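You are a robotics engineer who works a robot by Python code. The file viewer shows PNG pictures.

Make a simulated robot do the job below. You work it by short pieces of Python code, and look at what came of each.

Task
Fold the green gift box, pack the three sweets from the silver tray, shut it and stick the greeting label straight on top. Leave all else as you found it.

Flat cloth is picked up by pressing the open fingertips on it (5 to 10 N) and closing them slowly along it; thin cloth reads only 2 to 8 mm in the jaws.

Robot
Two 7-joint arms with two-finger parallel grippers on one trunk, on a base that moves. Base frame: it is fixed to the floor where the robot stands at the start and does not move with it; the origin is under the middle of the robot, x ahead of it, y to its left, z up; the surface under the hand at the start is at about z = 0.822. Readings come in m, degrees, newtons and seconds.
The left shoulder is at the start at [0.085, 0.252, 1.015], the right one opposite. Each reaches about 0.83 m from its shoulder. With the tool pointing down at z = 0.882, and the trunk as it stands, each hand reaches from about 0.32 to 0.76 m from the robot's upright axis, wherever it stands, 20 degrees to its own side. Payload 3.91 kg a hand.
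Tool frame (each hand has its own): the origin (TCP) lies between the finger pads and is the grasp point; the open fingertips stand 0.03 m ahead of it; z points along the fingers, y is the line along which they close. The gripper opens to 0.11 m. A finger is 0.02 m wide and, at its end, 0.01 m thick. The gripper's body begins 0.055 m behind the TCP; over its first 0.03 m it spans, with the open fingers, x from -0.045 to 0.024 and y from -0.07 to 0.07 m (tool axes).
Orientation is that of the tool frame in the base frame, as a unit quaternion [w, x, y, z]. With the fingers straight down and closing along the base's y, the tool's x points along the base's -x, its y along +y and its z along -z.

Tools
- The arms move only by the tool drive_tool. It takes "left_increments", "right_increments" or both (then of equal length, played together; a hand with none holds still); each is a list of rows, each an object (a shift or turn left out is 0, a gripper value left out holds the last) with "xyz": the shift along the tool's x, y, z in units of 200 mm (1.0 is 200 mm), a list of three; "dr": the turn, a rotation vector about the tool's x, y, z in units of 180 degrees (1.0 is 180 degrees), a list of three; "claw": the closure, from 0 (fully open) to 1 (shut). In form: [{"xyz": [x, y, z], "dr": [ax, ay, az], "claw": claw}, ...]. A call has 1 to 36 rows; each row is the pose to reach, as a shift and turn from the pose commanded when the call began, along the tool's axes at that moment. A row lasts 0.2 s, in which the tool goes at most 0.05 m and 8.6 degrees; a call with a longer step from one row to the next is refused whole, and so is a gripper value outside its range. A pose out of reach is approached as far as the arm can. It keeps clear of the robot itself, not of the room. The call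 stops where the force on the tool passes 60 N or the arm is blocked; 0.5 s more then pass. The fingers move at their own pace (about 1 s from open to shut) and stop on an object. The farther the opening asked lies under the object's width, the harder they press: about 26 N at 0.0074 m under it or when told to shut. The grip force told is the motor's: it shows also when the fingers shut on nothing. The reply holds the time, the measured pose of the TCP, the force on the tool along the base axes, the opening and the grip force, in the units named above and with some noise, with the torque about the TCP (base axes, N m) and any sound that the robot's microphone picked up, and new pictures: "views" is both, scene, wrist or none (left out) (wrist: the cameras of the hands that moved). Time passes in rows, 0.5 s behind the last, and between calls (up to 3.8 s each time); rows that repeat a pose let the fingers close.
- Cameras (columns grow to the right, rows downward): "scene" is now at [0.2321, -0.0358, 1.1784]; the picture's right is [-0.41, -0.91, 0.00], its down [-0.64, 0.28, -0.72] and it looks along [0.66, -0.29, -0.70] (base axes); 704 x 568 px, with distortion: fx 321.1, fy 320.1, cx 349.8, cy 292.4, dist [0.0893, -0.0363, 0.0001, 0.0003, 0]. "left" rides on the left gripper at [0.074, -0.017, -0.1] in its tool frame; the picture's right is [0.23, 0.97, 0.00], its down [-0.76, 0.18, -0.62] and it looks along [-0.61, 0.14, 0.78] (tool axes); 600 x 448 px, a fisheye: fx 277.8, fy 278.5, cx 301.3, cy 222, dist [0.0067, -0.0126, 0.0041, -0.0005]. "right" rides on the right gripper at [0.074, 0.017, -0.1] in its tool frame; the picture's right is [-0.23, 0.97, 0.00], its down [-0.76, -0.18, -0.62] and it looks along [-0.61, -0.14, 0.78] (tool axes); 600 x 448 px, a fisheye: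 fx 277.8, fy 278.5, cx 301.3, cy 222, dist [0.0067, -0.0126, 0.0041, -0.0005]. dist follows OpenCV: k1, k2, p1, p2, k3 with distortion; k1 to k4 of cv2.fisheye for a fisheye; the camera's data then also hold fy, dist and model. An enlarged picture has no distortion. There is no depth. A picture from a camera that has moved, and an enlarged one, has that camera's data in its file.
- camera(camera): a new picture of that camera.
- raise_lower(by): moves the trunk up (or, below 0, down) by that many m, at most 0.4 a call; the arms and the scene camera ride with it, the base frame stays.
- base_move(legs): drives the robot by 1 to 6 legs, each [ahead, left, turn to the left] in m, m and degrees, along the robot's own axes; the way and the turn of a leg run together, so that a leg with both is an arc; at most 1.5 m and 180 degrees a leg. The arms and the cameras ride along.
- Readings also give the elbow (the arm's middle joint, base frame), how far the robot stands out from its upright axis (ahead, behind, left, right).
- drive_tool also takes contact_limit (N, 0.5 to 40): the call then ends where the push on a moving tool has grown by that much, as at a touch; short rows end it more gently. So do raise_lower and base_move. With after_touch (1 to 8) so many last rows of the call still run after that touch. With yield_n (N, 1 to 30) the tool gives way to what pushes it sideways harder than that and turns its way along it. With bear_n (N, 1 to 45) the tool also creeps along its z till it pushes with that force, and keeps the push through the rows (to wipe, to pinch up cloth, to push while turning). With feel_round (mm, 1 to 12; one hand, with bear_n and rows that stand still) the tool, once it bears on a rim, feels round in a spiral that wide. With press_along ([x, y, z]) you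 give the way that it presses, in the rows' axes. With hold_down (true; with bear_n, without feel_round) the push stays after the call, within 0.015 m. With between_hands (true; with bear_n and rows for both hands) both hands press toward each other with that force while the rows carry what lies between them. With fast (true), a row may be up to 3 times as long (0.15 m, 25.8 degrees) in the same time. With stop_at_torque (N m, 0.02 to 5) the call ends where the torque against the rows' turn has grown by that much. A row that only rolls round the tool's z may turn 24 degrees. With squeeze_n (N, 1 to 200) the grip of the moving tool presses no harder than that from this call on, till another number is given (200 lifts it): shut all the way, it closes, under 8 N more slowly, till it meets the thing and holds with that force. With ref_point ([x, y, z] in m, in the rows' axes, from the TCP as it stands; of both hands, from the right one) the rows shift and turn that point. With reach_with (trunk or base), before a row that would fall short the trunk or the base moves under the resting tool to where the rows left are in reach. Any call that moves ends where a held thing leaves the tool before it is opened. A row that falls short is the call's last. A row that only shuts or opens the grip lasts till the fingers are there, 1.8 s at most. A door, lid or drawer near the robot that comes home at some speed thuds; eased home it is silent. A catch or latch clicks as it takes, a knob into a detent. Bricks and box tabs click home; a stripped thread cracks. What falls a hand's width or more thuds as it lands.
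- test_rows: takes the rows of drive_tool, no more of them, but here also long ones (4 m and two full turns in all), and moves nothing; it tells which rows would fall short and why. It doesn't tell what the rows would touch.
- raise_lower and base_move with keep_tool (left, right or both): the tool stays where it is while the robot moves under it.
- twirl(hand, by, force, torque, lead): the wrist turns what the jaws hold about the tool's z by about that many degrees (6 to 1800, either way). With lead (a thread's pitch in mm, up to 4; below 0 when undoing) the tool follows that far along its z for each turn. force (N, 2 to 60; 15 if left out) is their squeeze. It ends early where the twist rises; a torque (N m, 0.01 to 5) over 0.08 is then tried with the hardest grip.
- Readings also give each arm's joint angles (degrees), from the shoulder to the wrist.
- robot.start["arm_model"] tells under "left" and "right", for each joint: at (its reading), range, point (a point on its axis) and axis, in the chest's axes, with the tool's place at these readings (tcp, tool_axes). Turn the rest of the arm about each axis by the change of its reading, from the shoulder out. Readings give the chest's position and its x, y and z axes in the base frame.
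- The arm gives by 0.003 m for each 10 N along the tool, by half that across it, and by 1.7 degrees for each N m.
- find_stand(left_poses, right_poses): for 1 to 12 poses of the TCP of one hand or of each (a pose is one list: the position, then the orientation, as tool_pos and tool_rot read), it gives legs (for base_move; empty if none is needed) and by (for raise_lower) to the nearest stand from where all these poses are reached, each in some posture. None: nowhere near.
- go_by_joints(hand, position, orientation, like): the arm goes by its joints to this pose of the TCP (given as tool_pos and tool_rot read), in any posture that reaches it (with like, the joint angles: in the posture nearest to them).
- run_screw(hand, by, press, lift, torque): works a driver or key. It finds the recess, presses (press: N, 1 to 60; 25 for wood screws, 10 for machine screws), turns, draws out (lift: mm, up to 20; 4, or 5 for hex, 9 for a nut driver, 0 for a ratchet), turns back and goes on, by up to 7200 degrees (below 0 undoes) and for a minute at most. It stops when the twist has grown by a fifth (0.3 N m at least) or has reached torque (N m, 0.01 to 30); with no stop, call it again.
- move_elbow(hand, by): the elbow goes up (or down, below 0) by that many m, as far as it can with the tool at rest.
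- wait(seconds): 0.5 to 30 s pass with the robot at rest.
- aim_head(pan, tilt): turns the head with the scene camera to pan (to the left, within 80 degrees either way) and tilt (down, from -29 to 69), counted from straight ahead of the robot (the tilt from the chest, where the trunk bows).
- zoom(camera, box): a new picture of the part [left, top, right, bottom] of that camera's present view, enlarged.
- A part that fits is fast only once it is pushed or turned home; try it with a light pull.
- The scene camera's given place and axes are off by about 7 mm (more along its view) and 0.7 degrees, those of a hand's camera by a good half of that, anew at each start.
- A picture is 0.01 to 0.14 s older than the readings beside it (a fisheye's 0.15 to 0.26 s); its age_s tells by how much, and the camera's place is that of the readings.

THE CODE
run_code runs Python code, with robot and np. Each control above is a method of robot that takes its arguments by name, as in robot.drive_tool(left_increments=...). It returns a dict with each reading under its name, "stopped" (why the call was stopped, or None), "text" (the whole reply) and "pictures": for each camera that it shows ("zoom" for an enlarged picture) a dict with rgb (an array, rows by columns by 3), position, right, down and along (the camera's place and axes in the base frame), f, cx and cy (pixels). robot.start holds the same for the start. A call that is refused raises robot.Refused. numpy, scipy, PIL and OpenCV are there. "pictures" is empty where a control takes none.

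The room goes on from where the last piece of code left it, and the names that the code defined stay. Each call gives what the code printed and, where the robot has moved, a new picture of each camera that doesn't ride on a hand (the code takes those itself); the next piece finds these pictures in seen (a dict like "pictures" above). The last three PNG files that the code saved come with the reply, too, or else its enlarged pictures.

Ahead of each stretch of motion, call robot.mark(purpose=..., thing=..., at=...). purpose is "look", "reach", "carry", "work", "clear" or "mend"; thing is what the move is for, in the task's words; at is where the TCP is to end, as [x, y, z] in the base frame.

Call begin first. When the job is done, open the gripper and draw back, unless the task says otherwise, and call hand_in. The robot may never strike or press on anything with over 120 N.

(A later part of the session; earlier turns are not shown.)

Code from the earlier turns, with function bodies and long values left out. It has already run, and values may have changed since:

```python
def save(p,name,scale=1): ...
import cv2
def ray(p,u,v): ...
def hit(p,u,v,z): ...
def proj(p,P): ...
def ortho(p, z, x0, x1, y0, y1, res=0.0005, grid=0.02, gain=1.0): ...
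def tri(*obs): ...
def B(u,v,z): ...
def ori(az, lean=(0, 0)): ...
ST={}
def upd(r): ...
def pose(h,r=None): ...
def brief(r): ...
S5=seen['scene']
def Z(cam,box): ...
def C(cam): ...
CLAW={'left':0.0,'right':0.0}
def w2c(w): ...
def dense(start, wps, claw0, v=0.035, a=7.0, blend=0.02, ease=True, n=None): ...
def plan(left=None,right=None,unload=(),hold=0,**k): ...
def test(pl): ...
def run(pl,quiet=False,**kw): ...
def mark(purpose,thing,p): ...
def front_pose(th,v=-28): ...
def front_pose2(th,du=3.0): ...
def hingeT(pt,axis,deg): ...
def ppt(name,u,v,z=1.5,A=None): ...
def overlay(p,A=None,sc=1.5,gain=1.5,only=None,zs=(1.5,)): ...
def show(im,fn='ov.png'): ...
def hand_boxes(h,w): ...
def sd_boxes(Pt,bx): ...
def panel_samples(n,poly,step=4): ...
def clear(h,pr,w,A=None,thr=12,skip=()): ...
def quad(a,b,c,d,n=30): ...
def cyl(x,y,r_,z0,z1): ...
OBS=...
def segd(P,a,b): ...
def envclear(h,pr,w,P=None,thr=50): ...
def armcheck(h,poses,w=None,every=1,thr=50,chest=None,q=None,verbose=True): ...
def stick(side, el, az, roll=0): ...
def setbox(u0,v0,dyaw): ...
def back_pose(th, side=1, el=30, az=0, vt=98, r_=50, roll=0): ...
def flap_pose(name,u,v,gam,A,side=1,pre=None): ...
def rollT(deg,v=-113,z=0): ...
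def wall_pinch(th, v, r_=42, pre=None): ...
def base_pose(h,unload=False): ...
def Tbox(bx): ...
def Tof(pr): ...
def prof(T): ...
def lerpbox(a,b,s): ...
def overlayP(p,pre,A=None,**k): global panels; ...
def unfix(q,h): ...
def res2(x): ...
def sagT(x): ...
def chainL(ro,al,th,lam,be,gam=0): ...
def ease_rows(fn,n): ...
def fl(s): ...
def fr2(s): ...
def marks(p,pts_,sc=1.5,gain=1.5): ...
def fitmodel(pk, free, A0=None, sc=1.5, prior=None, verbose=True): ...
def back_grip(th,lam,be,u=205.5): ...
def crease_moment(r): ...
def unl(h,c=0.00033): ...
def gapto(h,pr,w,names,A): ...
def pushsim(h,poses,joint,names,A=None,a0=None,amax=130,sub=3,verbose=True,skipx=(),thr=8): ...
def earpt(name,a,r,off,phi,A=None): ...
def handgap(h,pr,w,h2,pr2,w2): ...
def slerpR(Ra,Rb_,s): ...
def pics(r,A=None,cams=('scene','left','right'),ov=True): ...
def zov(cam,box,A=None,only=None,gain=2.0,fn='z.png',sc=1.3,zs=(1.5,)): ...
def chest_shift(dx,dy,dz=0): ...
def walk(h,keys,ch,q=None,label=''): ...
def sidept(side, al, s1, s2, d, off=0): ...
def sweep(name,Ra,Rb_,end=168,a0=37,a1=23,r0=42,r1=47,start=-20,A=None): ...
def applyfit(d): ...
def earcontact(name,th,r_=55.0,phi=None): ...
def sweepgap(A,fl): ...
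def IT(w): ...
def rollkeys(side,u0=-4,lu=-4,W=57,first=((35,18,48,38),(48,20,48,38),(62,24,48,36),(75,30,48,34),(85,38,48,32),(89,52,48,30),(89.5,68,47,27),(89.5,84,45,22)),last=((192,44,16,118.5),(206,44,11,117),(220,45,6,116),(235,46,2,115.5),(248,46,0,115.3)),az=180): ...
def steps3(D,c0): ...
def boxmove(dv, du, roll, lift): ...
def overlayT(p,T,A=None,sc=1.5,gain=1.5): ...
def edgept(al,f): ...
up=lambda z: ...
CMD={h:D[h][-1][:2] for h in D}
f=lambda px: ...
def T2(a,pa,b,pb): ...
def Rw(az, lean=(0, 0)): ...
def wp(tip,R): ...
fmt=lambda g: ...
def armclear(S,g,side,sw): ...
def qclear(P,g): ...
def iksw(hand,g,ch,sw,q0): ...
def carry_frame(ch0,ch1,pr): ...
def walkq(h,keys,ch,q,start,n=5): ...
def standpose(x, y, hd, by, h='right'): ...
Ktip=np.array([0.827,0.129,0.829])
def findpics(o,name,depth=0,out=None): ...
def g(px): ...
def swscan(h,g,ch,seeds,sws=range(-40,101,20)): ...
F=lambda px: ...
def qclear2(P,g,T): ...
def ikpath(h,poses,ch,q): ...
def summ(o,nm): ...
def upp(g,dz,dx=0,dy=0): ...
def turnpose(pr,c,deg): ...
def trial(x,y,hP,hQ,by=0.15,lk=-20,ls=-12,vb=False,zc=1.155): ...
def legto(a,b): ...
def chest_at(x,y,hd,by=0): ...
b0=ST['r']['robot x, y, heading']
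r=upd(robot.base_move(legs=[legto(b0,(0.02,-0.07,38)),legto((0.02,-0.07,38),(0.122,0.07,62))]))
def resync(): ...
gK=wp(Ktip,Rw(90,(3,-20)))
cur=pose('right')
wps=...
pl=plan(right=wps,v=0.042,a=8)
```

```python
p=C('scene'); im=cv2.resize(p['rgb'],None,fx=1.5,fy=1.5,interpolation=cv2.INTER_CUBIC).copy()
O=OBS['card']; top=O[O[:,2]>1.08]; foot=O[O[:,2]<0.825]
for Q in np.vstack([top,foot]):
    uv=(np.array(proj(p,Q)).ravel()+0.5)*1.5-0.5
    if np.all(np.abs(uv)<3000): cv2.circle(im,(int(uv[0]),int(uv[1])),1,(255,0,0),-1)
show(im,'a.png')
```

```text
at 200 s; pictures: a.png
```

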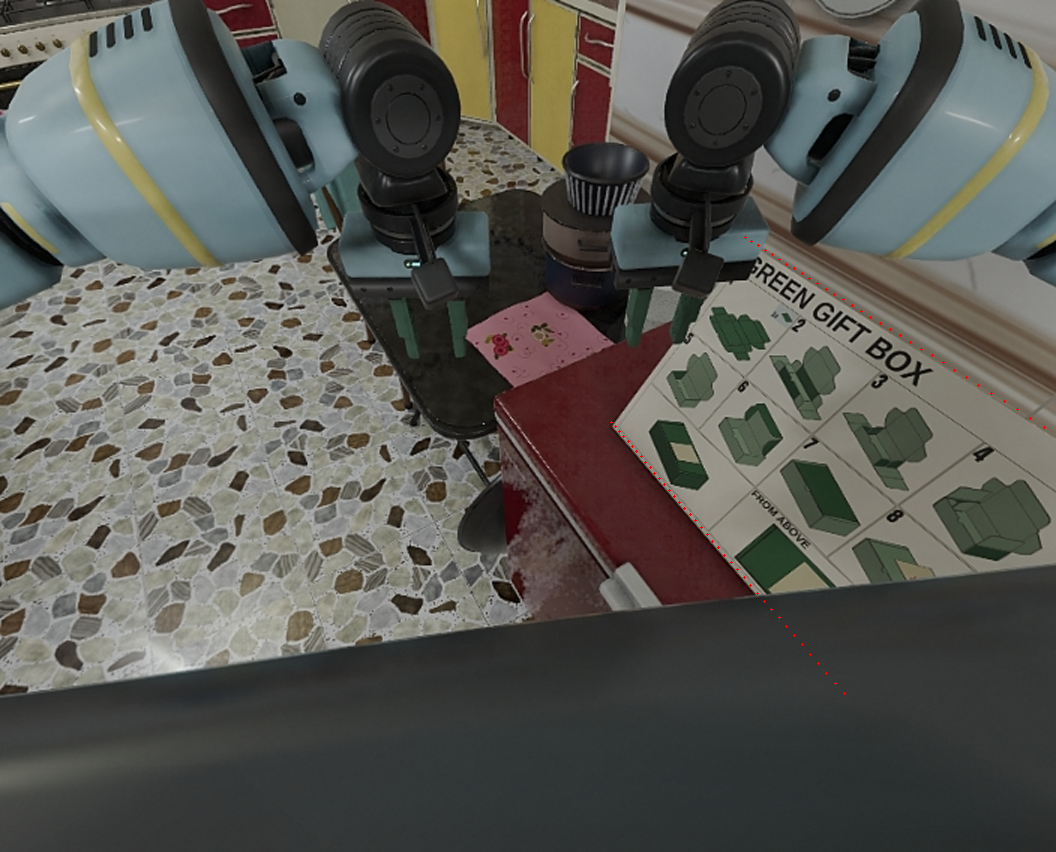

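```python
E=np.array(ST['r']['right_elbow']); pr=pose('right'); Wc=pr[0]-pr[1][:,2]*0.19; ax=(Wc-E)/np.linalg.norm(Wc-E)
def linedist(px):
    o,d=ray(p,*F(px)); n=np.cross(d,ax); n/=np.linalg.norm(n); dist=(o-E)@n
    M=np.array([d,-ax,n]).T; t=np.linalg.solve(M,E-o); return round(dist*1000),round(t[1]*1000)
for px in [(800,243),(850,254),(890,259),(940,262),(1000,258),(1040,282),(935,0),(1000,0),(1050,15),(720,172),(668,120)]: print(px,linedist(px))
```

```text
(800, 243) (-61, 221)
(850, 254) (-56, 191)
(890, 259) (-50, 168)
(940, 262) (-42, 143)
(1000, 258) (-29, 117)
(1040, 282) (-32, 90)
(935, 0) (61, 234)
(1000, 0) (70, 208)
(1050, 15) (72, 184)
(720, 172) (-42, 290)
(668, 120) (-28, 337)
at 200 s; pictures: none, as the robot has not moved
```

```python
mark('reach','KLEICHA sweet',wps[-1][0])
r=run(pl); print(pose('right')[0],r['chest position'],r['right_elbow'])
T1=C('right'); show(np.clip(cv2.resize(T1['rgb'],None,fx=1.8,fy=1.8,interpolation=cv2.INTER_CUBIC)*1.3,0,255).astype(np.uint8),'a.png')
```

```text
t 205.3 stopped: None
left box [-210.2  778.9  292.7] F [ 0.1 -0.2  0.2] M [-0.03 -0.04 -0.01] w 0.0341 0.1 q [102.  14. -84.  86.  88. -97.  69.] el [0.02 0.52 1.27]
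right box [304.2 406.2 188.9] F [-0.5  0.6 -0.3] M [-0.04 -0.    0.  ] w 0.0762 0.1 q [ 79.  96. -81.  92. 107. -63. 142.] el [ 0.65 -0.2   1.25]
["right joints allow a turn about the tool's z of: [30.0, -310.0]"]
[0.8202 0.0996 1.0109] [0.1196, 0.0642, 1.2534] [0.6459, -0.2026, 1.255]
at 205 s; pictures: scene, a.png
```

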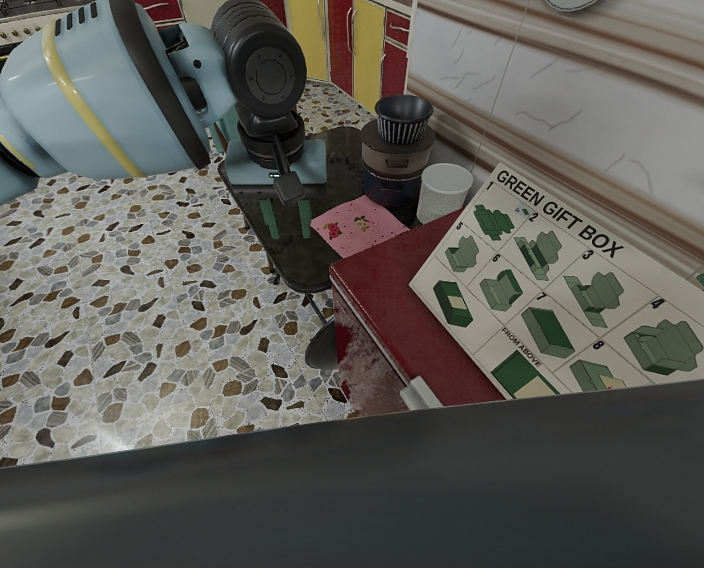

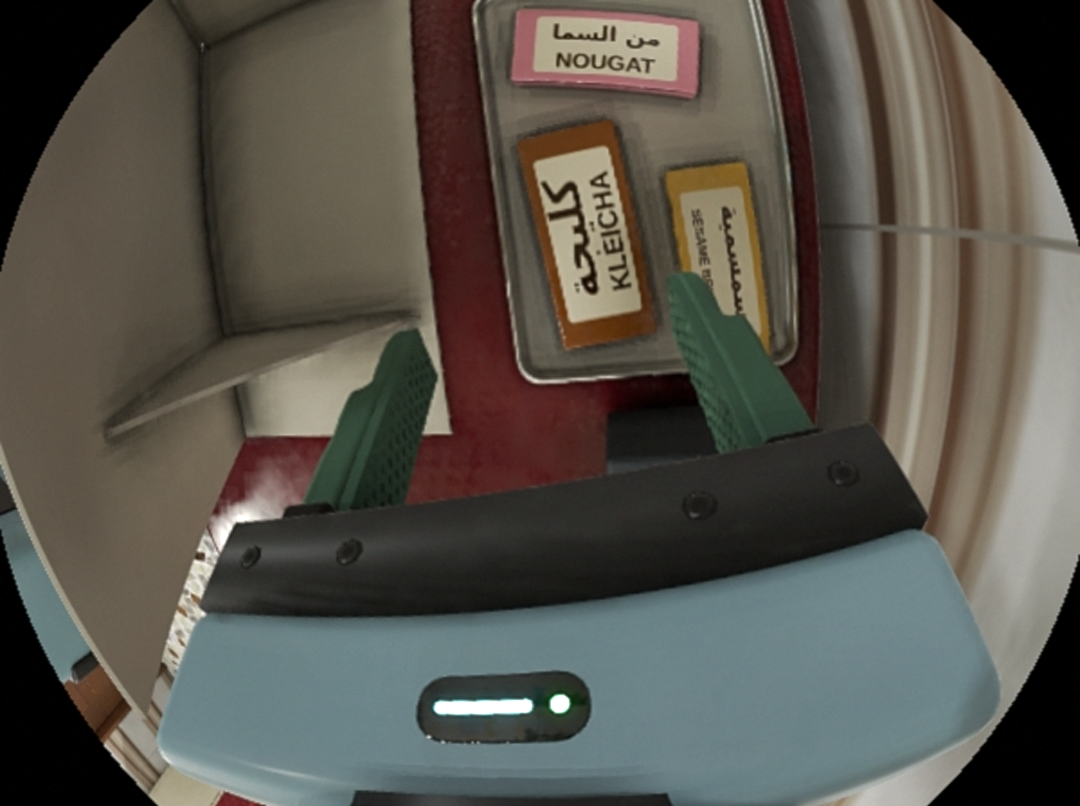

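```python
zt=Z('right',(255,0,465,225)); save(zt,'a.png',1.5)
```

```text
at 205 s; pictures: a.png
```

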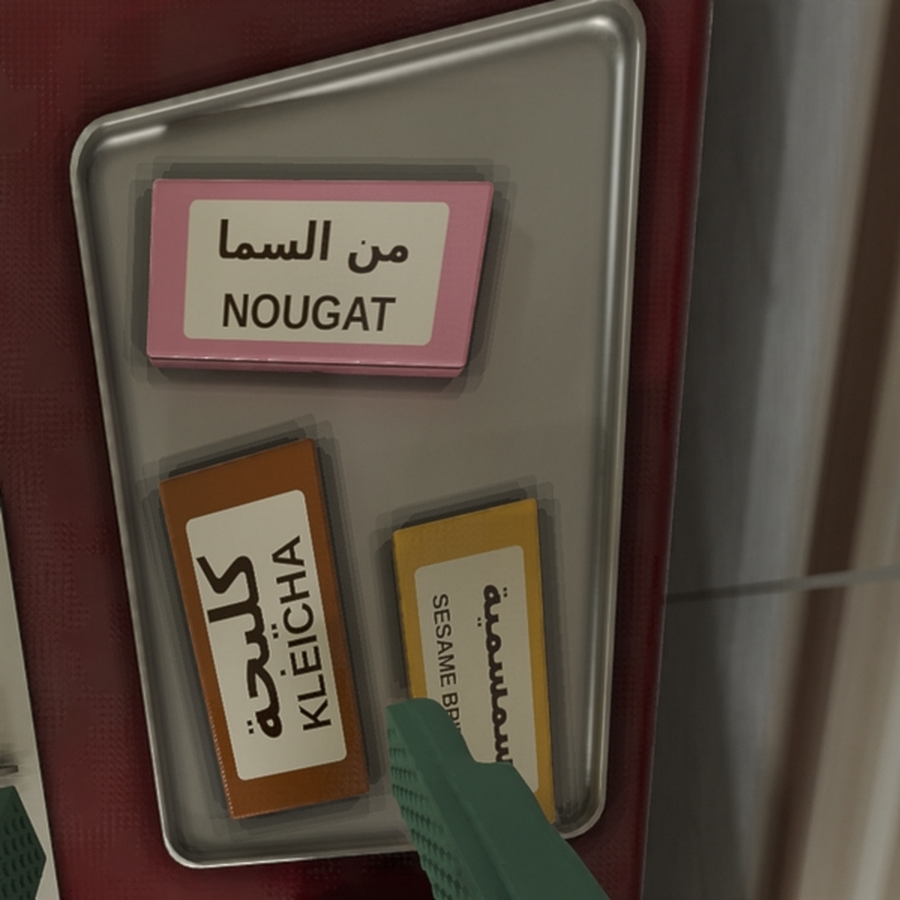

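```python
def rect(p,pxs,z,nm):
    Q=np.array([hit(p,*F(px),z) for px in pxs]); 
    e=[Q[(i+1)%len(Q)]-Q[i] for i in range(len(Q))]
    print(nm,'centre',Q.mean(0).round(4),'sides',[round(np.linalg.norm(x)*1000,1) for x in e],'dirs',[round(np.degrees(np.arctan2(x[1],x[0])),1) for x in e]); return Q
QK=rect(zt,[(160,483),(315,436),(368,793),(231,818)],0.845,'K')
QN=rect(zt,[(153,180),(495,182),(467,364),(147,356)],0.845,'N')
QS=rect(zt,[(393,531),(538,498),(555,818)],0.838,'S'); print(QS.round(4))
print('N bottom edge',hit(zt,*F((460,377)),0.826).round(4),'top corner',QN[2].round(4))
for z in (0.832,0.836,0.84): print(z,'rim front',hit(zt,*F((135,600)),z).round(4),'rim back',hit(zt,*F((611,650)),z).round(4),'rim right',hit(zt,*F((300,857)),z).round(4))
im=ortho(zt,0.844,0.76,0.98,0.02,0.34,res=0.0003); show(im,'a.png')
im=ortho(S5,0.844,0.76,0.98,0.02,0.34,res=0.0003,gain=1.3); show(im,'b.png')
```

```text
K centre [0.8323 0.1328 0.845 ] sides [np.float64(56.1), np.float64(126.8), np.float64(55.6), np.float64(125.5)] dirs [np.float64(1.8), np.float64(-89.4), np.float64(-179.6), np.float64(90.9)]
N centre [0.8655 0.2426 0.845 ] sides [np.float64(106.8), np.float64(47.3), np.float64(107.0), np.float64(47.7)] dirs [np.float64(-15.4), np.float64(-105.2), np.float64(164.8), np.float64(74.5)]
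S centre [0.9156 0.1231 0.838 ] sides [np.float64(49.8), np.float64(116.3), np.float64(126.7)] dirs [np.float64(-0.6), np.float64(-90.3), np.float64(112.8)]
[[0.8826 0.1622 0.838 ]
 [0.9324 0.1617 0.838 ]
 [0.9318 0.0454 0.838 ]]
N bottom edge [0.9127 0.2072 0.826 ] top corner [0.9108 0.2057 0.845 ]
0.832 rim front [0.7829 0.1601 0.832 ] rim back [0.9567 0.105  0.832 ] rim right [0.8298 0.0447 0.832 ]
0.836 rim front [0.7837 0.1598 0.836 ] rim back [0.9552 0.1053 0.836 ] rim right [0.83   0.0458 0.836 ]
0.84 rim front [0.7844 0.1594 0.84  ] rim back [0.9537 0.1057 0.84  ] rim right [0.8301 0.047  0.84  ]
at 205 s; pictures: a.png, b.png
```

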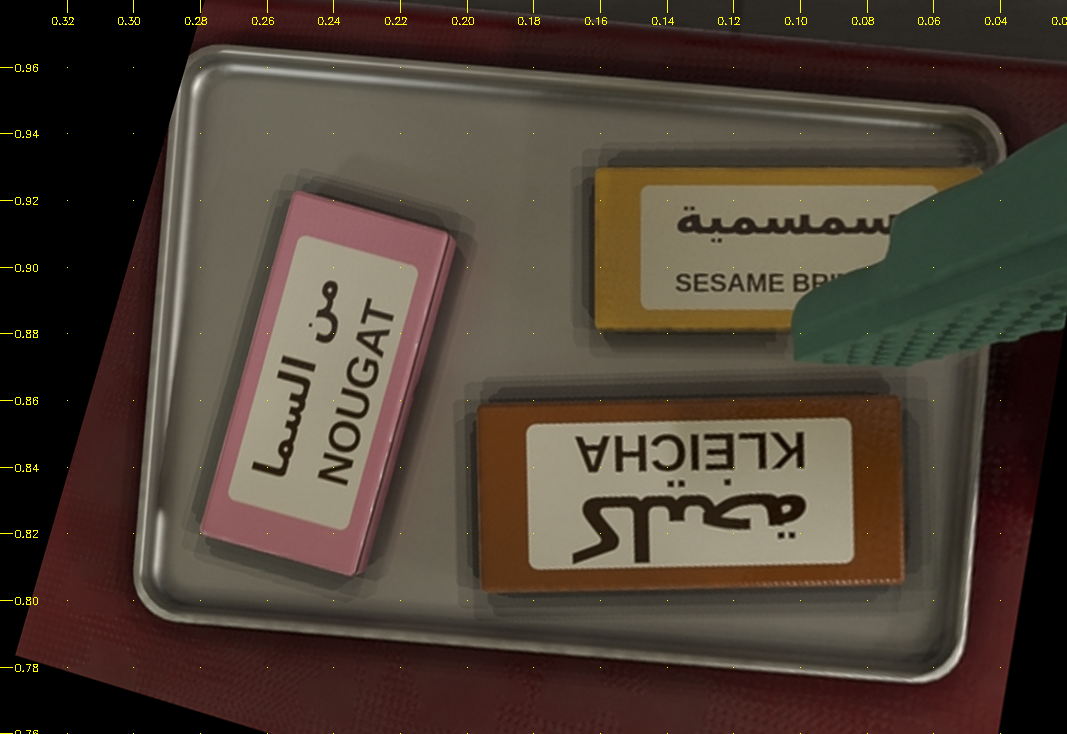

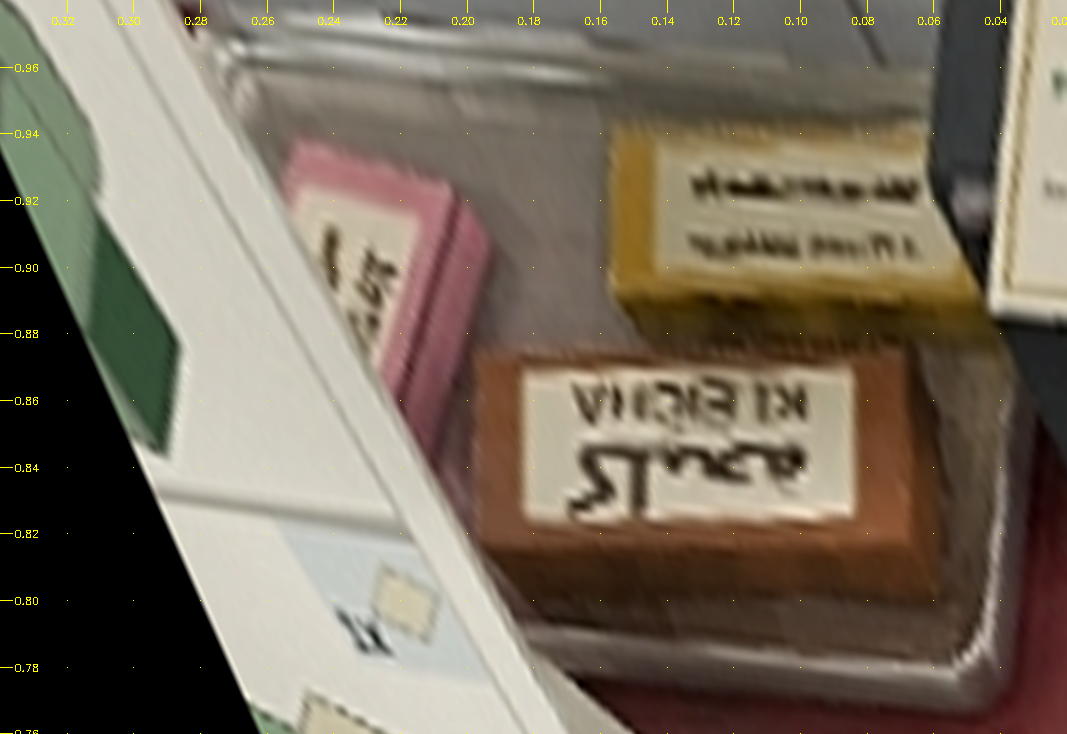

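```python
RK=Rw(90.7,(0,-20)); Kc=np.array([0.8335,0.135,0])
g1=wp(Kc+[0,0,0.857],RK)
pl=plan(right=[(g1[0],g1[1],w2c(67))],v=0.035)
armcheck('right',pl[1]['right'],every=2,thr=70)
gb=wp(Kc+[0,0,0.828],RK); armcheck('right',pl[1]['right']+[gb+(w2c(67),)],every=20,thr=70)
mark('reach','KLEICHA sweet',gb[0])
r=run(pl); print(pose('right')[0],r['right_elbow'])
T2_=C('right'); show(np.clip(cv2.resize(T2_['rgb'],None,fx=1.8,fy=1.8,interpolation=cv2.INTER_CUBIC)*1.3,0,255).astype(np.uint8),'a.png')
```

```text
0 [ 78.  95. -83.  91. 107. -60. 141.] err 0.000 0.0 el [ 0.65 -0.2   1.25] {}
2 [ 73.  89. -88.  86. 107. -50. 139.] err 0.000 0.0 el [ 0.66 -0.17  1.24] {'card:fore': 64}
4 [ 70.  84. -90.  81. 108. -44. 137.] err 0.000 0.0 el [ 0.66 -0.15  1.22] {'card:fore': 48, 'disp:cable': 54}
0 [ 78.  95. -83.  91. 107. -60. 141.] err 0.000 0.0 el [ 0.65 -0.2   1.25] {}
5 [ 67.  82. -91.  77. 110. -40. 134.] err 0.000 0.0 el [ 0.67 -0.14  1.21] {'card:fore': 40, 'disp:cable': 40}
t 206.8 stopped: None
left box [-210.3  778.8  292.8] F [-0.6 -0.3  0.1] M [-0.01 -0.02 -0.01] w 0.0341 0.1 q [102.  14. -84.  86.  88. -97.  69.] el [0.02 0.52 1.27]
right box [316.9 431.8  65.7] F [ 0.5 -0.5  0.8] M [-0.03 -0.02  0.  ] w 0.0673 0.0 q [ 68.  85. -88.  81. 107. -44. 138.] el [ 0.66 -0.15  1.22]
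["right joints allow a turn about the tool's z of: [30.0, -310.0]"]
[0.8342 0.1245 0.8877] [0.664, -0.1475, 1.2191]
at 207 s; pictures: scene, a.png
```

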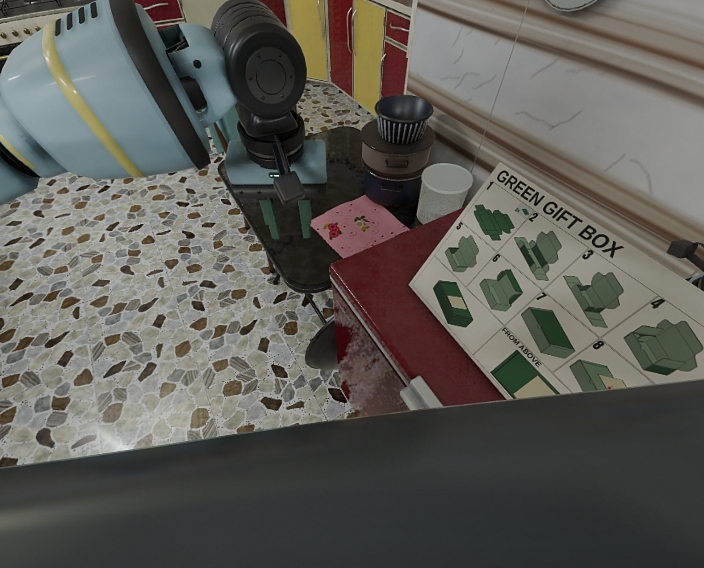

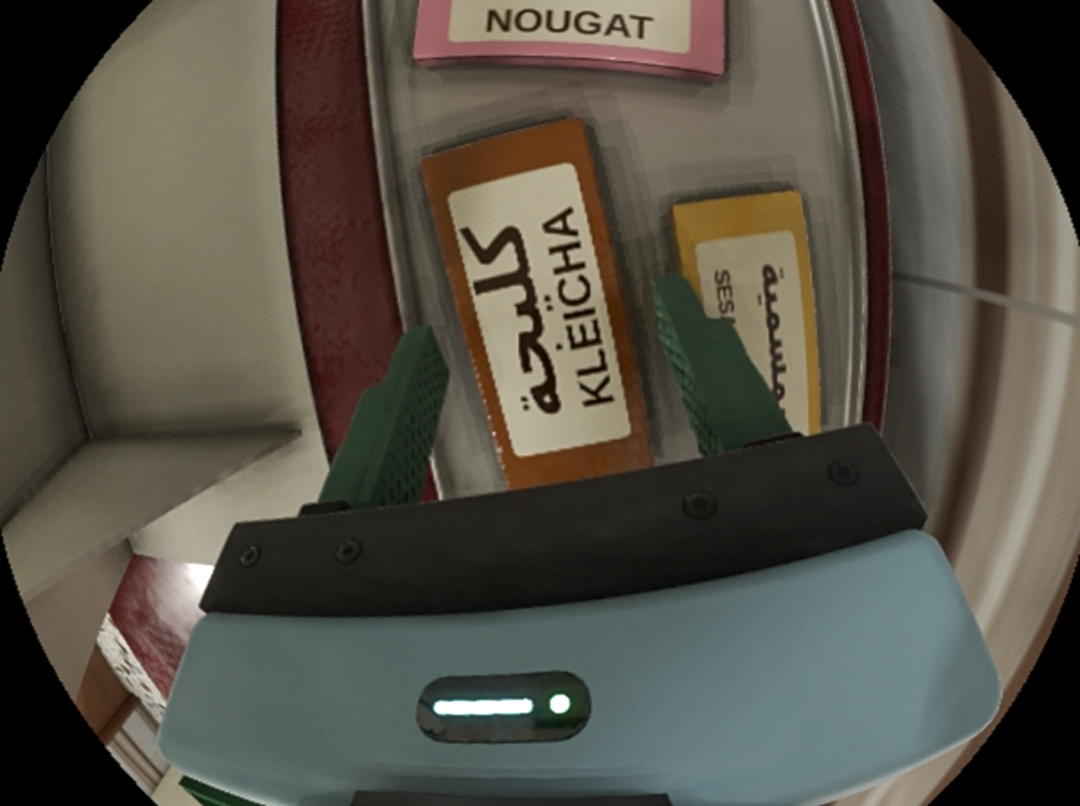

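```python
G18=lambda px:((px[0]+0.5)/1.8-0.5,(px[1]+0.5)/1.8-0.5)
for nm,a,b in [('K fl',(160,483),(421,158)),('K bl',(315,436),(584,115)),('S fl',(393,531),(671,205)),('S bl',(538,498),(801,190)),('N fr',(147,356),(413,60)),('N br',(467,364),(724,73))]:
    P_,e=tri((zt,)+F(a),(T2_,)+G18(b)); print(nm,P_.round(4),e)
im=ortho(T2_,0.841,0.76,0.98,0.02,0.26,res=0.0003,gain=1.2)
for sy in (-1,1):
    c=np.array([[x,sy*y,30] for x,y in ((-9,33.5),(9,33.5),(9,43.5),(-9,43.5))])/1000; Q=gb[0]+c@gb[1].T
    cv2.polylines(im,[np.array([[(0.26-q[1])/0.0003,(0.98-q[0])/0.0003] for q in Q]).astype(np.int32)],True,(0,255,255),1)
show(im,'a.png')
```

```text
K fl [0.8041 0.1958 0.849 ] [0.0016, 0.0016]
K bl [0.8499 0.1647 0.9874] [0.0006, 0.0006]
S fl [0.8874 0.1658 0.8076] [0.0007, 0.0007]
S bl [0.9365 0.1641 0.8264] [0.0013, 0.0013]
N fr [0.8085 0.2321 0.8506] [0.0005, 0.0005]
N br [0.9128 0.2096 0.8352] [0.0015, 0.0015]
at 207 s; pictures: a.png
```

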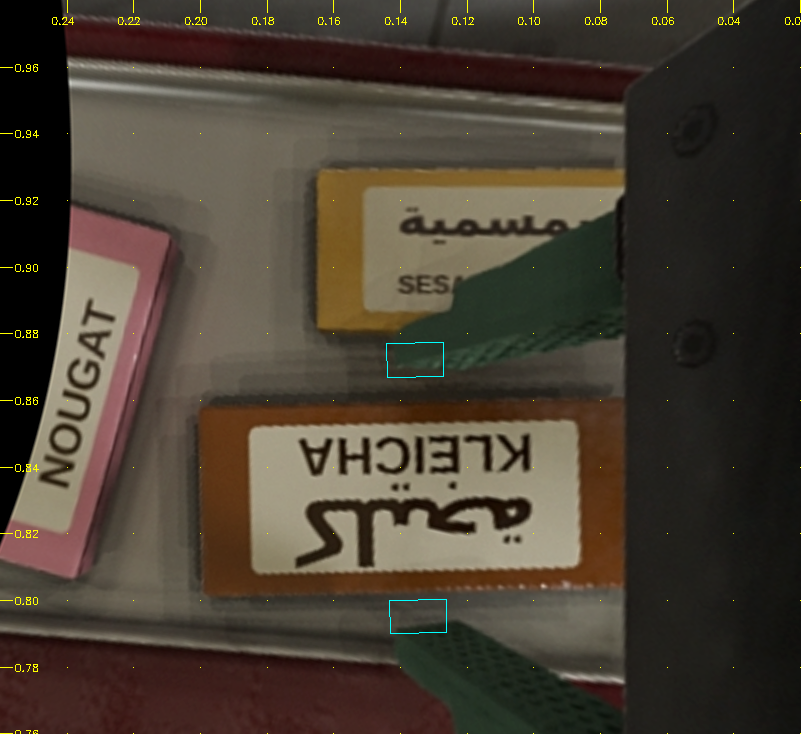

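```python
def grasp_down(h,g_low,c_open,sq=10,lim=3,up=0.002,step=0.005):
    st=pose(h); D=dense(st,[(g_low[0],g_low[1],c_open)],CLAW[h],v=step,ease=False)
    pu=g_low[0]+[0,0,up]; D+=[(pu,g_low[1],c_open),(pu,g_low[1],1.0)]
    return run(({h:st},{h:D}),contact_limit=lim,after_touch=2,squeeze_n=sq)
gb=wp([0.832,0.136,0.824],RK)
mark('reach','KLEICHA sweet',gb[0])
r=grasp_down('right',gb,w2c(67))
p_,R_=pose('right'); print(p_,'tip',p_+R_[:,2]*0.03)
T3=C('right'); show(np.clip(cv2.resize(T3['rgb'],None,fx=1.8,fy=1.8,interpolation=cv2.INTER_CUBIC)*1.3,0,255).astype(np.uint8),'a.png')
```

```text
t 210.0 stopped: None
left box [-210.5  778.9  291. ] F [-0.3  0.6 -0.7] M [ 0.02 -0.01 -0.01] w 0.0341 0.0 q [101.  14. -84.  86.  87. -96.  68.] el [0.02 0.51 1.26]
right box [315.6 432.   37.5] F [ 0.7  0.2 -0.2] M [-0.02 -0.04 -0.01] w 0.0578 10.5 q [ 69.  81. -94.  77. 111. -40. 134.] el [ 0.67 -0.13  1.21]
["right joints allow a turn about the tool's z of: [40.0, -300.0]", 'a touch in row 8; it went on from row 9']
[0.8329 0.1248 0.8595] tip [0.8328 0.135  0.8313]
at 210 s; pictures: scene, a.png
```

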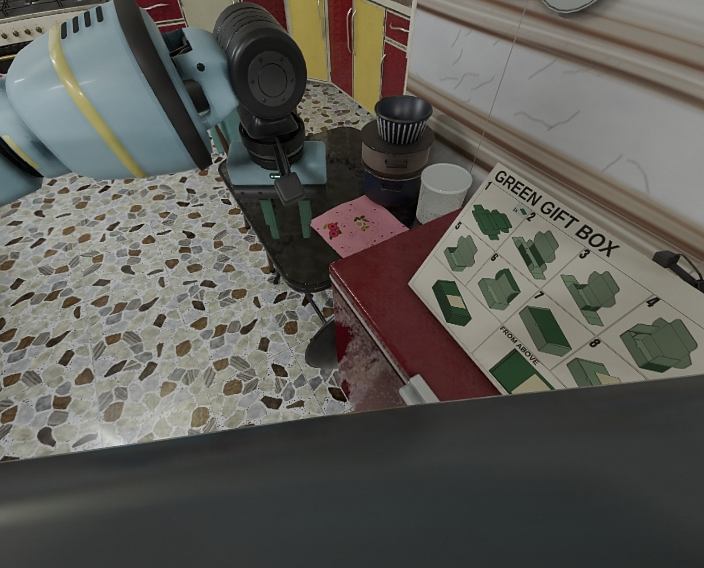

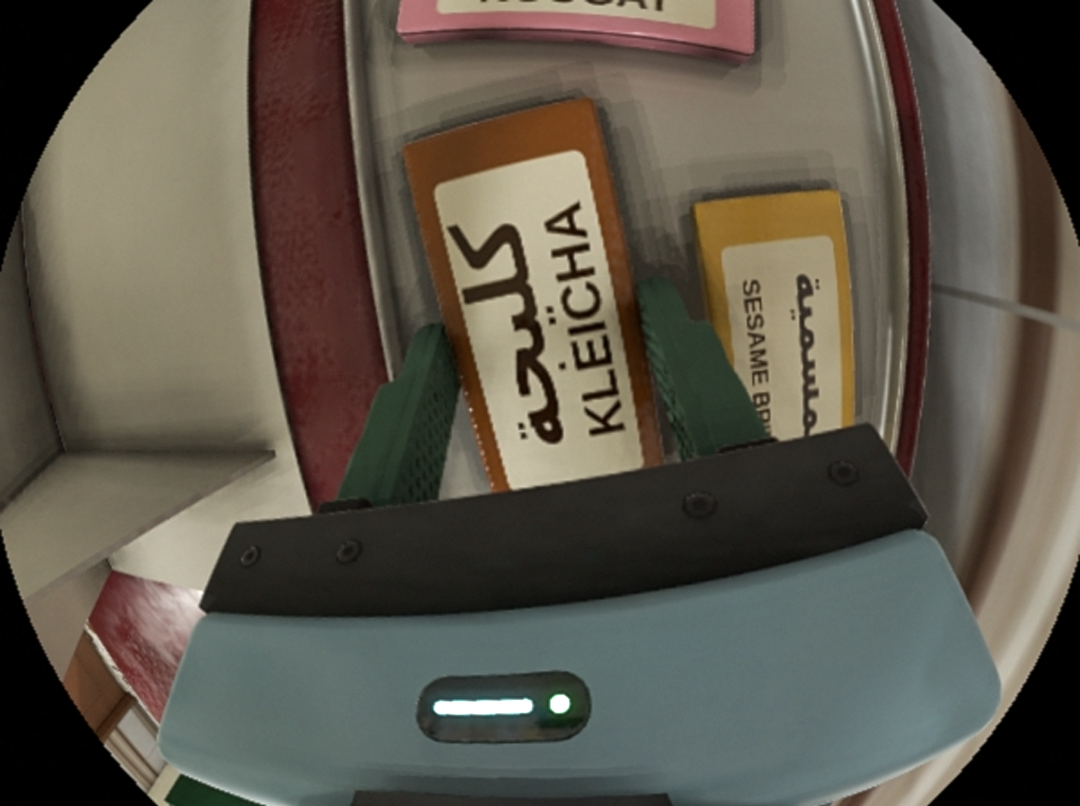

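```python
def carry_plan(g_,place,hQ,zc=1.16):
    b=ST['r']['robot x, y, heading']
    ov=(np.array([place[0][0],place[0][1],zc]),place[1]); cp=turnpose(ov,b[:2],b[2]-hQ)
    wps=[(g_[0]+[0,0,0.05],g_[1],None,0.025),(np.array([g_[0][0]-0.02,g_[0][1]-0.025,zc-0.04]),slerpR(g_[1],cp[1],0.3)),(np.array([0.74,(g_[0][1]-0.025+cp[0][1])/2,zc]),slerpR(g_[1],cp[1],0.7)),cp]
    return plan(right=wps,v=0.042,a=8),cp,ov
pK=wp(B(-3,0,8.5),ori(90,(0,-20)))
pl,cp,ov=carry_plan(pose('right'),pK,22)
test(pl); q=armcheck('right',pl[1]['right'],w=58,every=2,thr=70); print(cp[0],ov[0])
```

```text
14 rows: every row is in reach
0 [ 70.  82. -93.  78. 109. -42. 135.] err 0.000 0.0 el [ 0.67 -0.14  1.21] {'card:fore': 44, 'disp:cable': 46}
2 [ 74.  87. -90.  84. 106. -49. 139.] err 0.000 0.0 el [ 0.66 -0.16  1.23] {'card:fore': 61}
4 [ 80.  93. -84.  90. 104. -61. 138.] err 0.000 0.0 el [ 0.65 -0.19  1.25] {}
6 [ 85.  96. -76.  93. 105. -74. 137.] err 0.000 0.0 el [ 0.64 -0.21  1.26] {}
8 [ 89. 101. -71.  99. 108. -85. 133.] err 0.000 0.0 el [ 0.63 -0.23  1.27] {'card:f-': 57}
10 [ 92. 109. -69. 112. 113. -89. 129.] err 0.000 0.0 el [ 0.6  -0.27  1.27] {'card:f-': 41}
12 [ 94. 118. -70. 124. 117. -89. 126.] err 0.000 0.0 el [ 0.56 -0.3   1.27] {'card:f+': 42}
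13 [ 94. 119. -70. 127. 118. -89. 126.] err 0.000 0.0 el [ 0.55 -0.31  1.27] {'card:f+': 43}
[0.6403 0.0198 1.16  ] [ 0.4913 -0.2999  1.16  ]
at 210 s; pictures: scene
```

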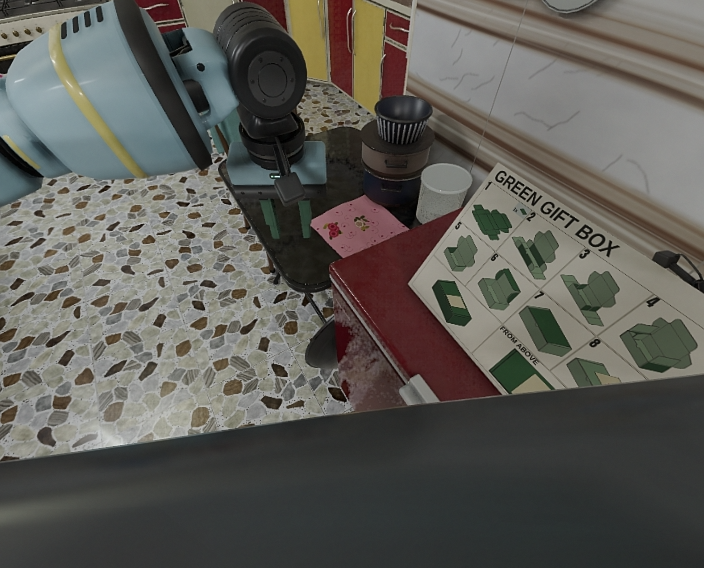

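```python
mark('carry','KLEICHA sweet',pK[0])
r=run(pl)
def look(cam='right',fn='a.png',g=1.3):
    p=C(cam); show(np.clip(cv2.resize(p['rgb'],None,fx=1.8,fy=1.8,interpolation=cv2.INTER_CUBIC)*g,0,255).astype(np.uint8),fn); return p
T4=look()
if r['stopped'] is None and 0.055<r['right_grip_width']<0.06:
    b=r['robot x, y, heading']
    r=upd(robot.base_move(legs=[[0,0,22-b[2]]])); brief(r); print(r['robot x, y, heading'],pose('right')[0],pose('left')[0])
    T5=C('right'); show(overlay(T5,None,sc=1.8,gain=1.4),'b.png')
```

```text
t 213.2 stopped: None
left box [-210.5  778.8  291.5] F [ 0.9  0.4 -0.7] M [-0.01 -0.02 -0.02] w 0.0341 0.0 q [101.  14. -84.  86.  87. -96.  68.] el [0.02 0.51 1.26]
right box [128.8 318.6 335.7] F [-0.6 -0.4 -1.3] M [0.01 0.   0.  ] w 0.0578 9.7 q [ 95. 119. -71. 127. 118. -89. 126.] el [ 0.55 -0.31  1.27]
["right joints allow a turn about the tool's z of: [50.0, -310.0]"]
t 215.3 stopped: None
left box [ 28.3 567.5 290.9] F [0.5 0.6 0. ] M [ 0.   -0.01 -0.01] w 0.0341 0.1 q [101.  14. -84.  86.  87. -96.  68.] el [0.32 0.48 1.27]
right box [  0.3  -3.6 335. ] F [-0.3 -0.1 -1.2] M [ 0.   -0.01  0.04] w 0.0578 9.4 q [ 95. 119. -71. 127. 118. -89. 126.] el [ 0.22 -0.5   1.28]
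[0.1233, 0.0683, 22.8] [ 0.495  -0.2935  1.157 ] [0.5532 0.2753 1.1129]
at 215 s; pictures: scene, a.png, b.png
```

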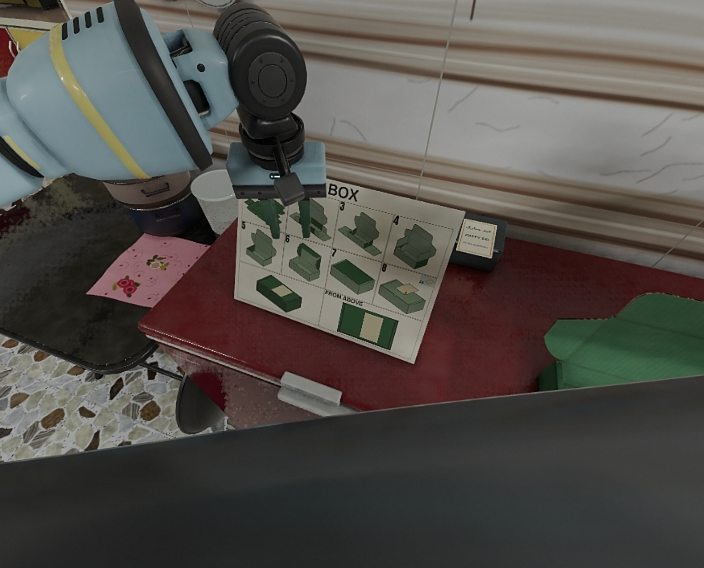

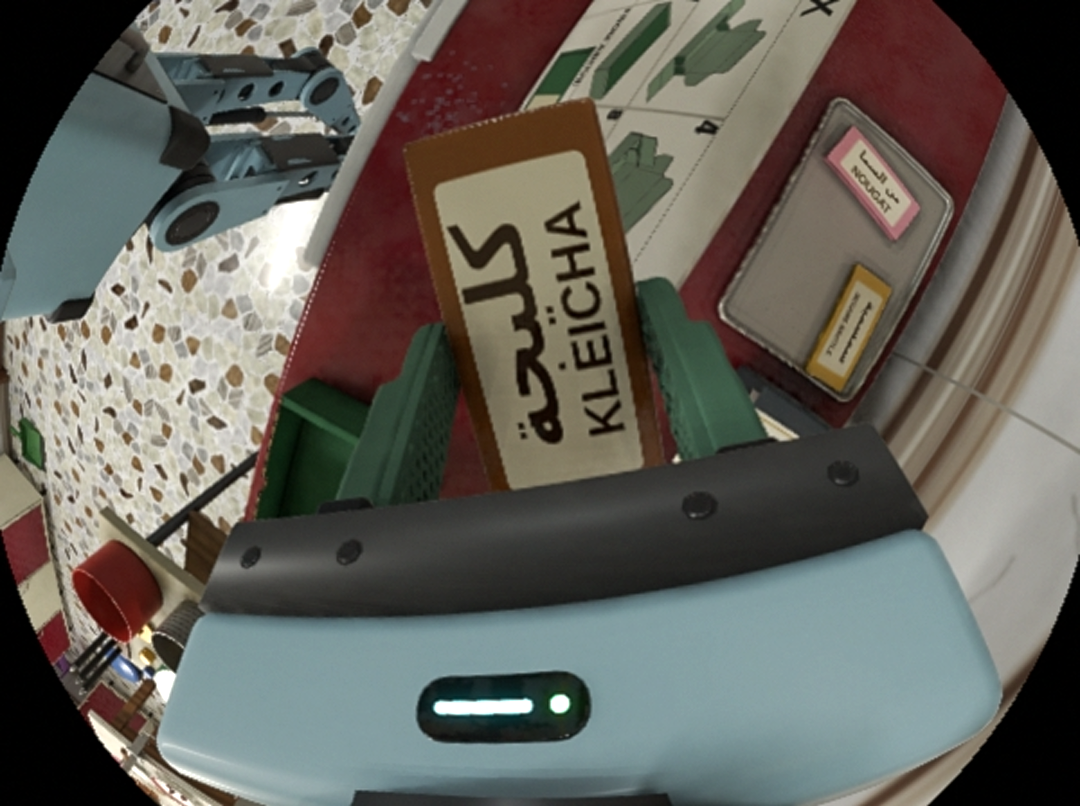

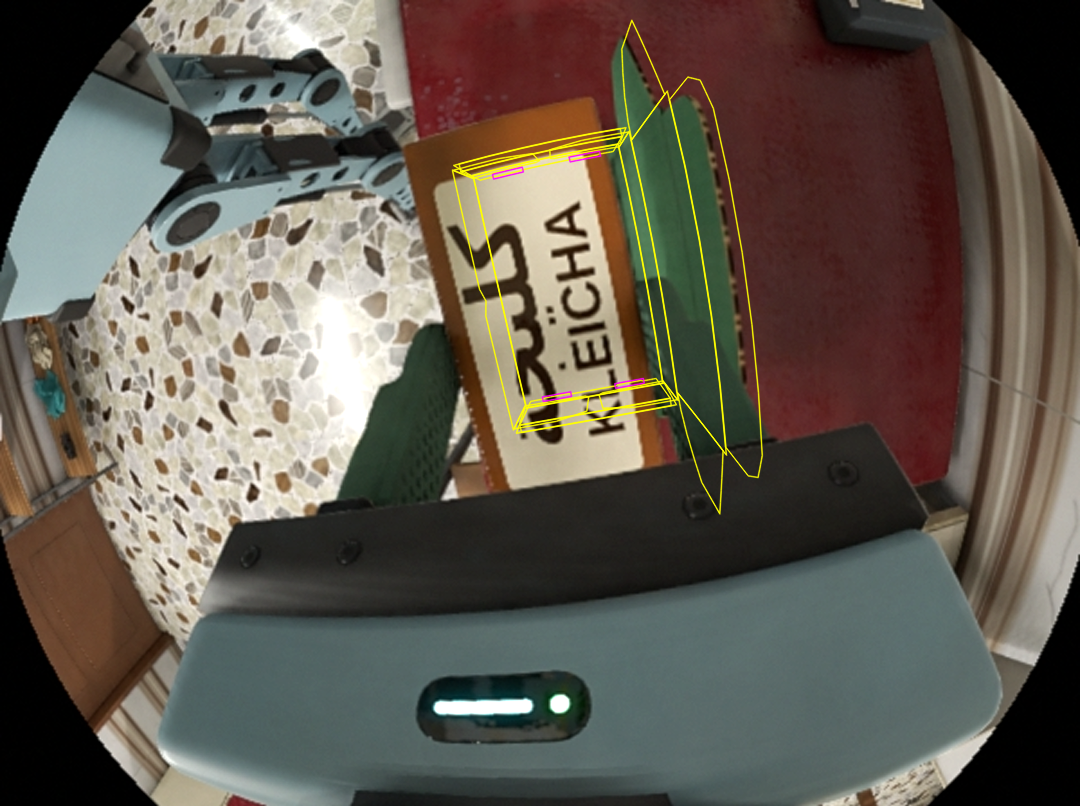

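```python
pK=wp(B(-7,-8,8),ori(90,(0,-20)))
pl=plan(right=[(pK[0]+[0,0,0.20],pK[1]),(pK[0]+[0,0,0.012],pK[1])],v=0.04)
test(pl); q=armcheck('right',pl[1]['right'],w=58,every=3,thr=40)
mark('carry','KLEICHA sweet',pK[0])
r=run(pl)
T6=C('right'); show(overlay(T6,None,sc=1.8,gain=1.6),'b.png')
```

```text
9 rows: every row is in reach
0 [ 95. 120. -75. 128. 115. -86. 124.] err 0.000 0.0 el [ 0.21 -0.49  1.27] {}
3 [ 92. 122. -96. 128. 104. -68. 117.] err 0.000 0.0 el [ 0.21 -0.49  1.27] {'box:body': 35}
6 [  89.  113. -115.  121.   95.  -48.  114.] err 0.000 0.0 el [ 0.25 -0.49  1.26] {'box:f-': 24}
8 [  88.  107. -123.  116.   95.  -40.  113.] err 0.000 0.0 el [ 0.28 -0.49  1.25] {'box:F-': 18}
t 217.4 stopped: None
left box [ 27.8 567.7 291.3] F [ 0.4 -0.6  0.2] M [-0.02  0.01  0.02] w 0.0341 0.0 q [101.  14. -84.  86.  87. -96.  68.] el [0.32 0.48 1.27]
right box [ -4.2 -19.2  49.7] F [-0.3  0.3 -1.8] M [ 0.    0.   -0.02] w 0.0577 10.0 q [  88.  108. -122.  116.   95.  -40.  114.] el [ 0.28 -0.49  1.25]
["right joints allow a turn about the tool's z of: [60.0, -280.0]"]
at 217 s; pictures: scene, b.png
```

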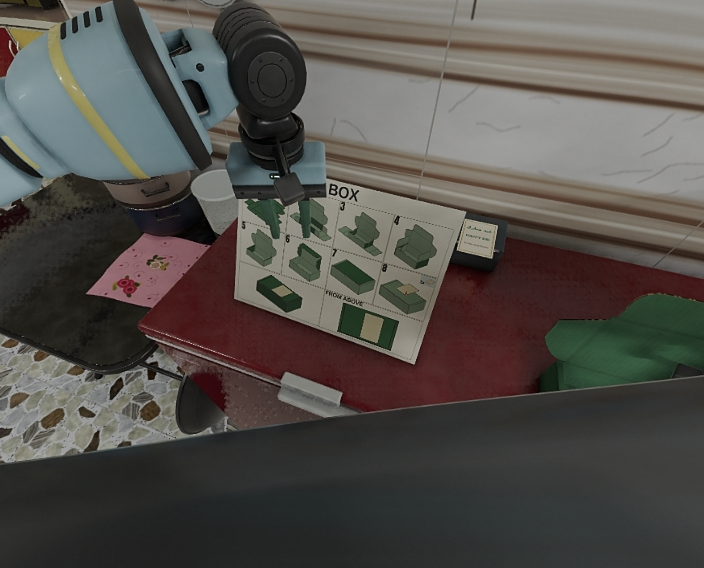

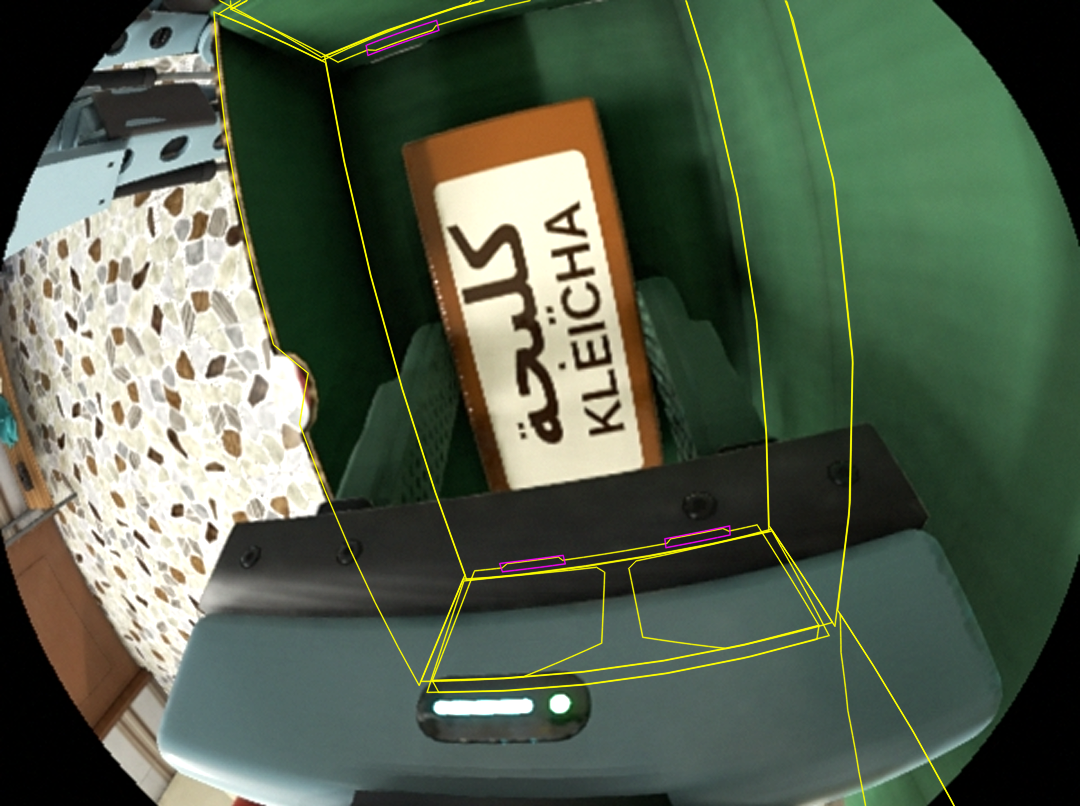

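```python
def set_down(h,low,c_open,Rend,zc=1.16,lim=2.5):
    st=pose(h); D=dense(st,[(low[0],low[1])],CLAW[h],v=0.005,ease=False)
    D+=[(low[0],low[1],c_open)]
    H=zc-low[0][2]-0.004; w=np.array([0.4,1,1,1,1,1,0.7]); s=np.cumsum(w)/w.sum()
    for x in s: D+=[(low[0]+[0,0,H*x],slerpR(low[1],Rend,max(0,(x-0.3)/0.7)),c_open)]
    assert H/w.sum()<0.05
    return run(({h:st},{h:D}),contact_limit=lim,after_touch=8)
low=wp(B(-5,-7,3),ori(90,(0,-20)))
mark('carry','KLEICHA sweet',low[0]+[0,0,0.005])
r=set_down('right',low,w2c(70),ori(90,(0,-14)),zc=1.155)
T7=C('right'); show(overlay(T7,None,sc=1.8,gain=1.6),'b.png')
```

```text
t 220.7 stopped: None
left box [ 28.1 567.8 291.5] F [ 0.4 -0.2  0.1] M [-0.01 -0.01 -0.02] w 0.0341 0.0 q [102.  14. -84.  86.  88. -96.  69.] el [0.32 0.48 1.26]
right box [ -3.9 -18.3 334.4] F [-0.8  0.2  1.1] M [ 0.03  0.01 -0.01] w 0.0698 0.1 q [ 93. 120. -68. 128. 114. -92. 127.] el [ 0.22 -0.49  1.28]
["right joints allow a turn about the tool's z of: [50.0, -300.0]", 'a touch in row 5; it went on from row 6']
at 221 s; pictures: scene, b.png
```

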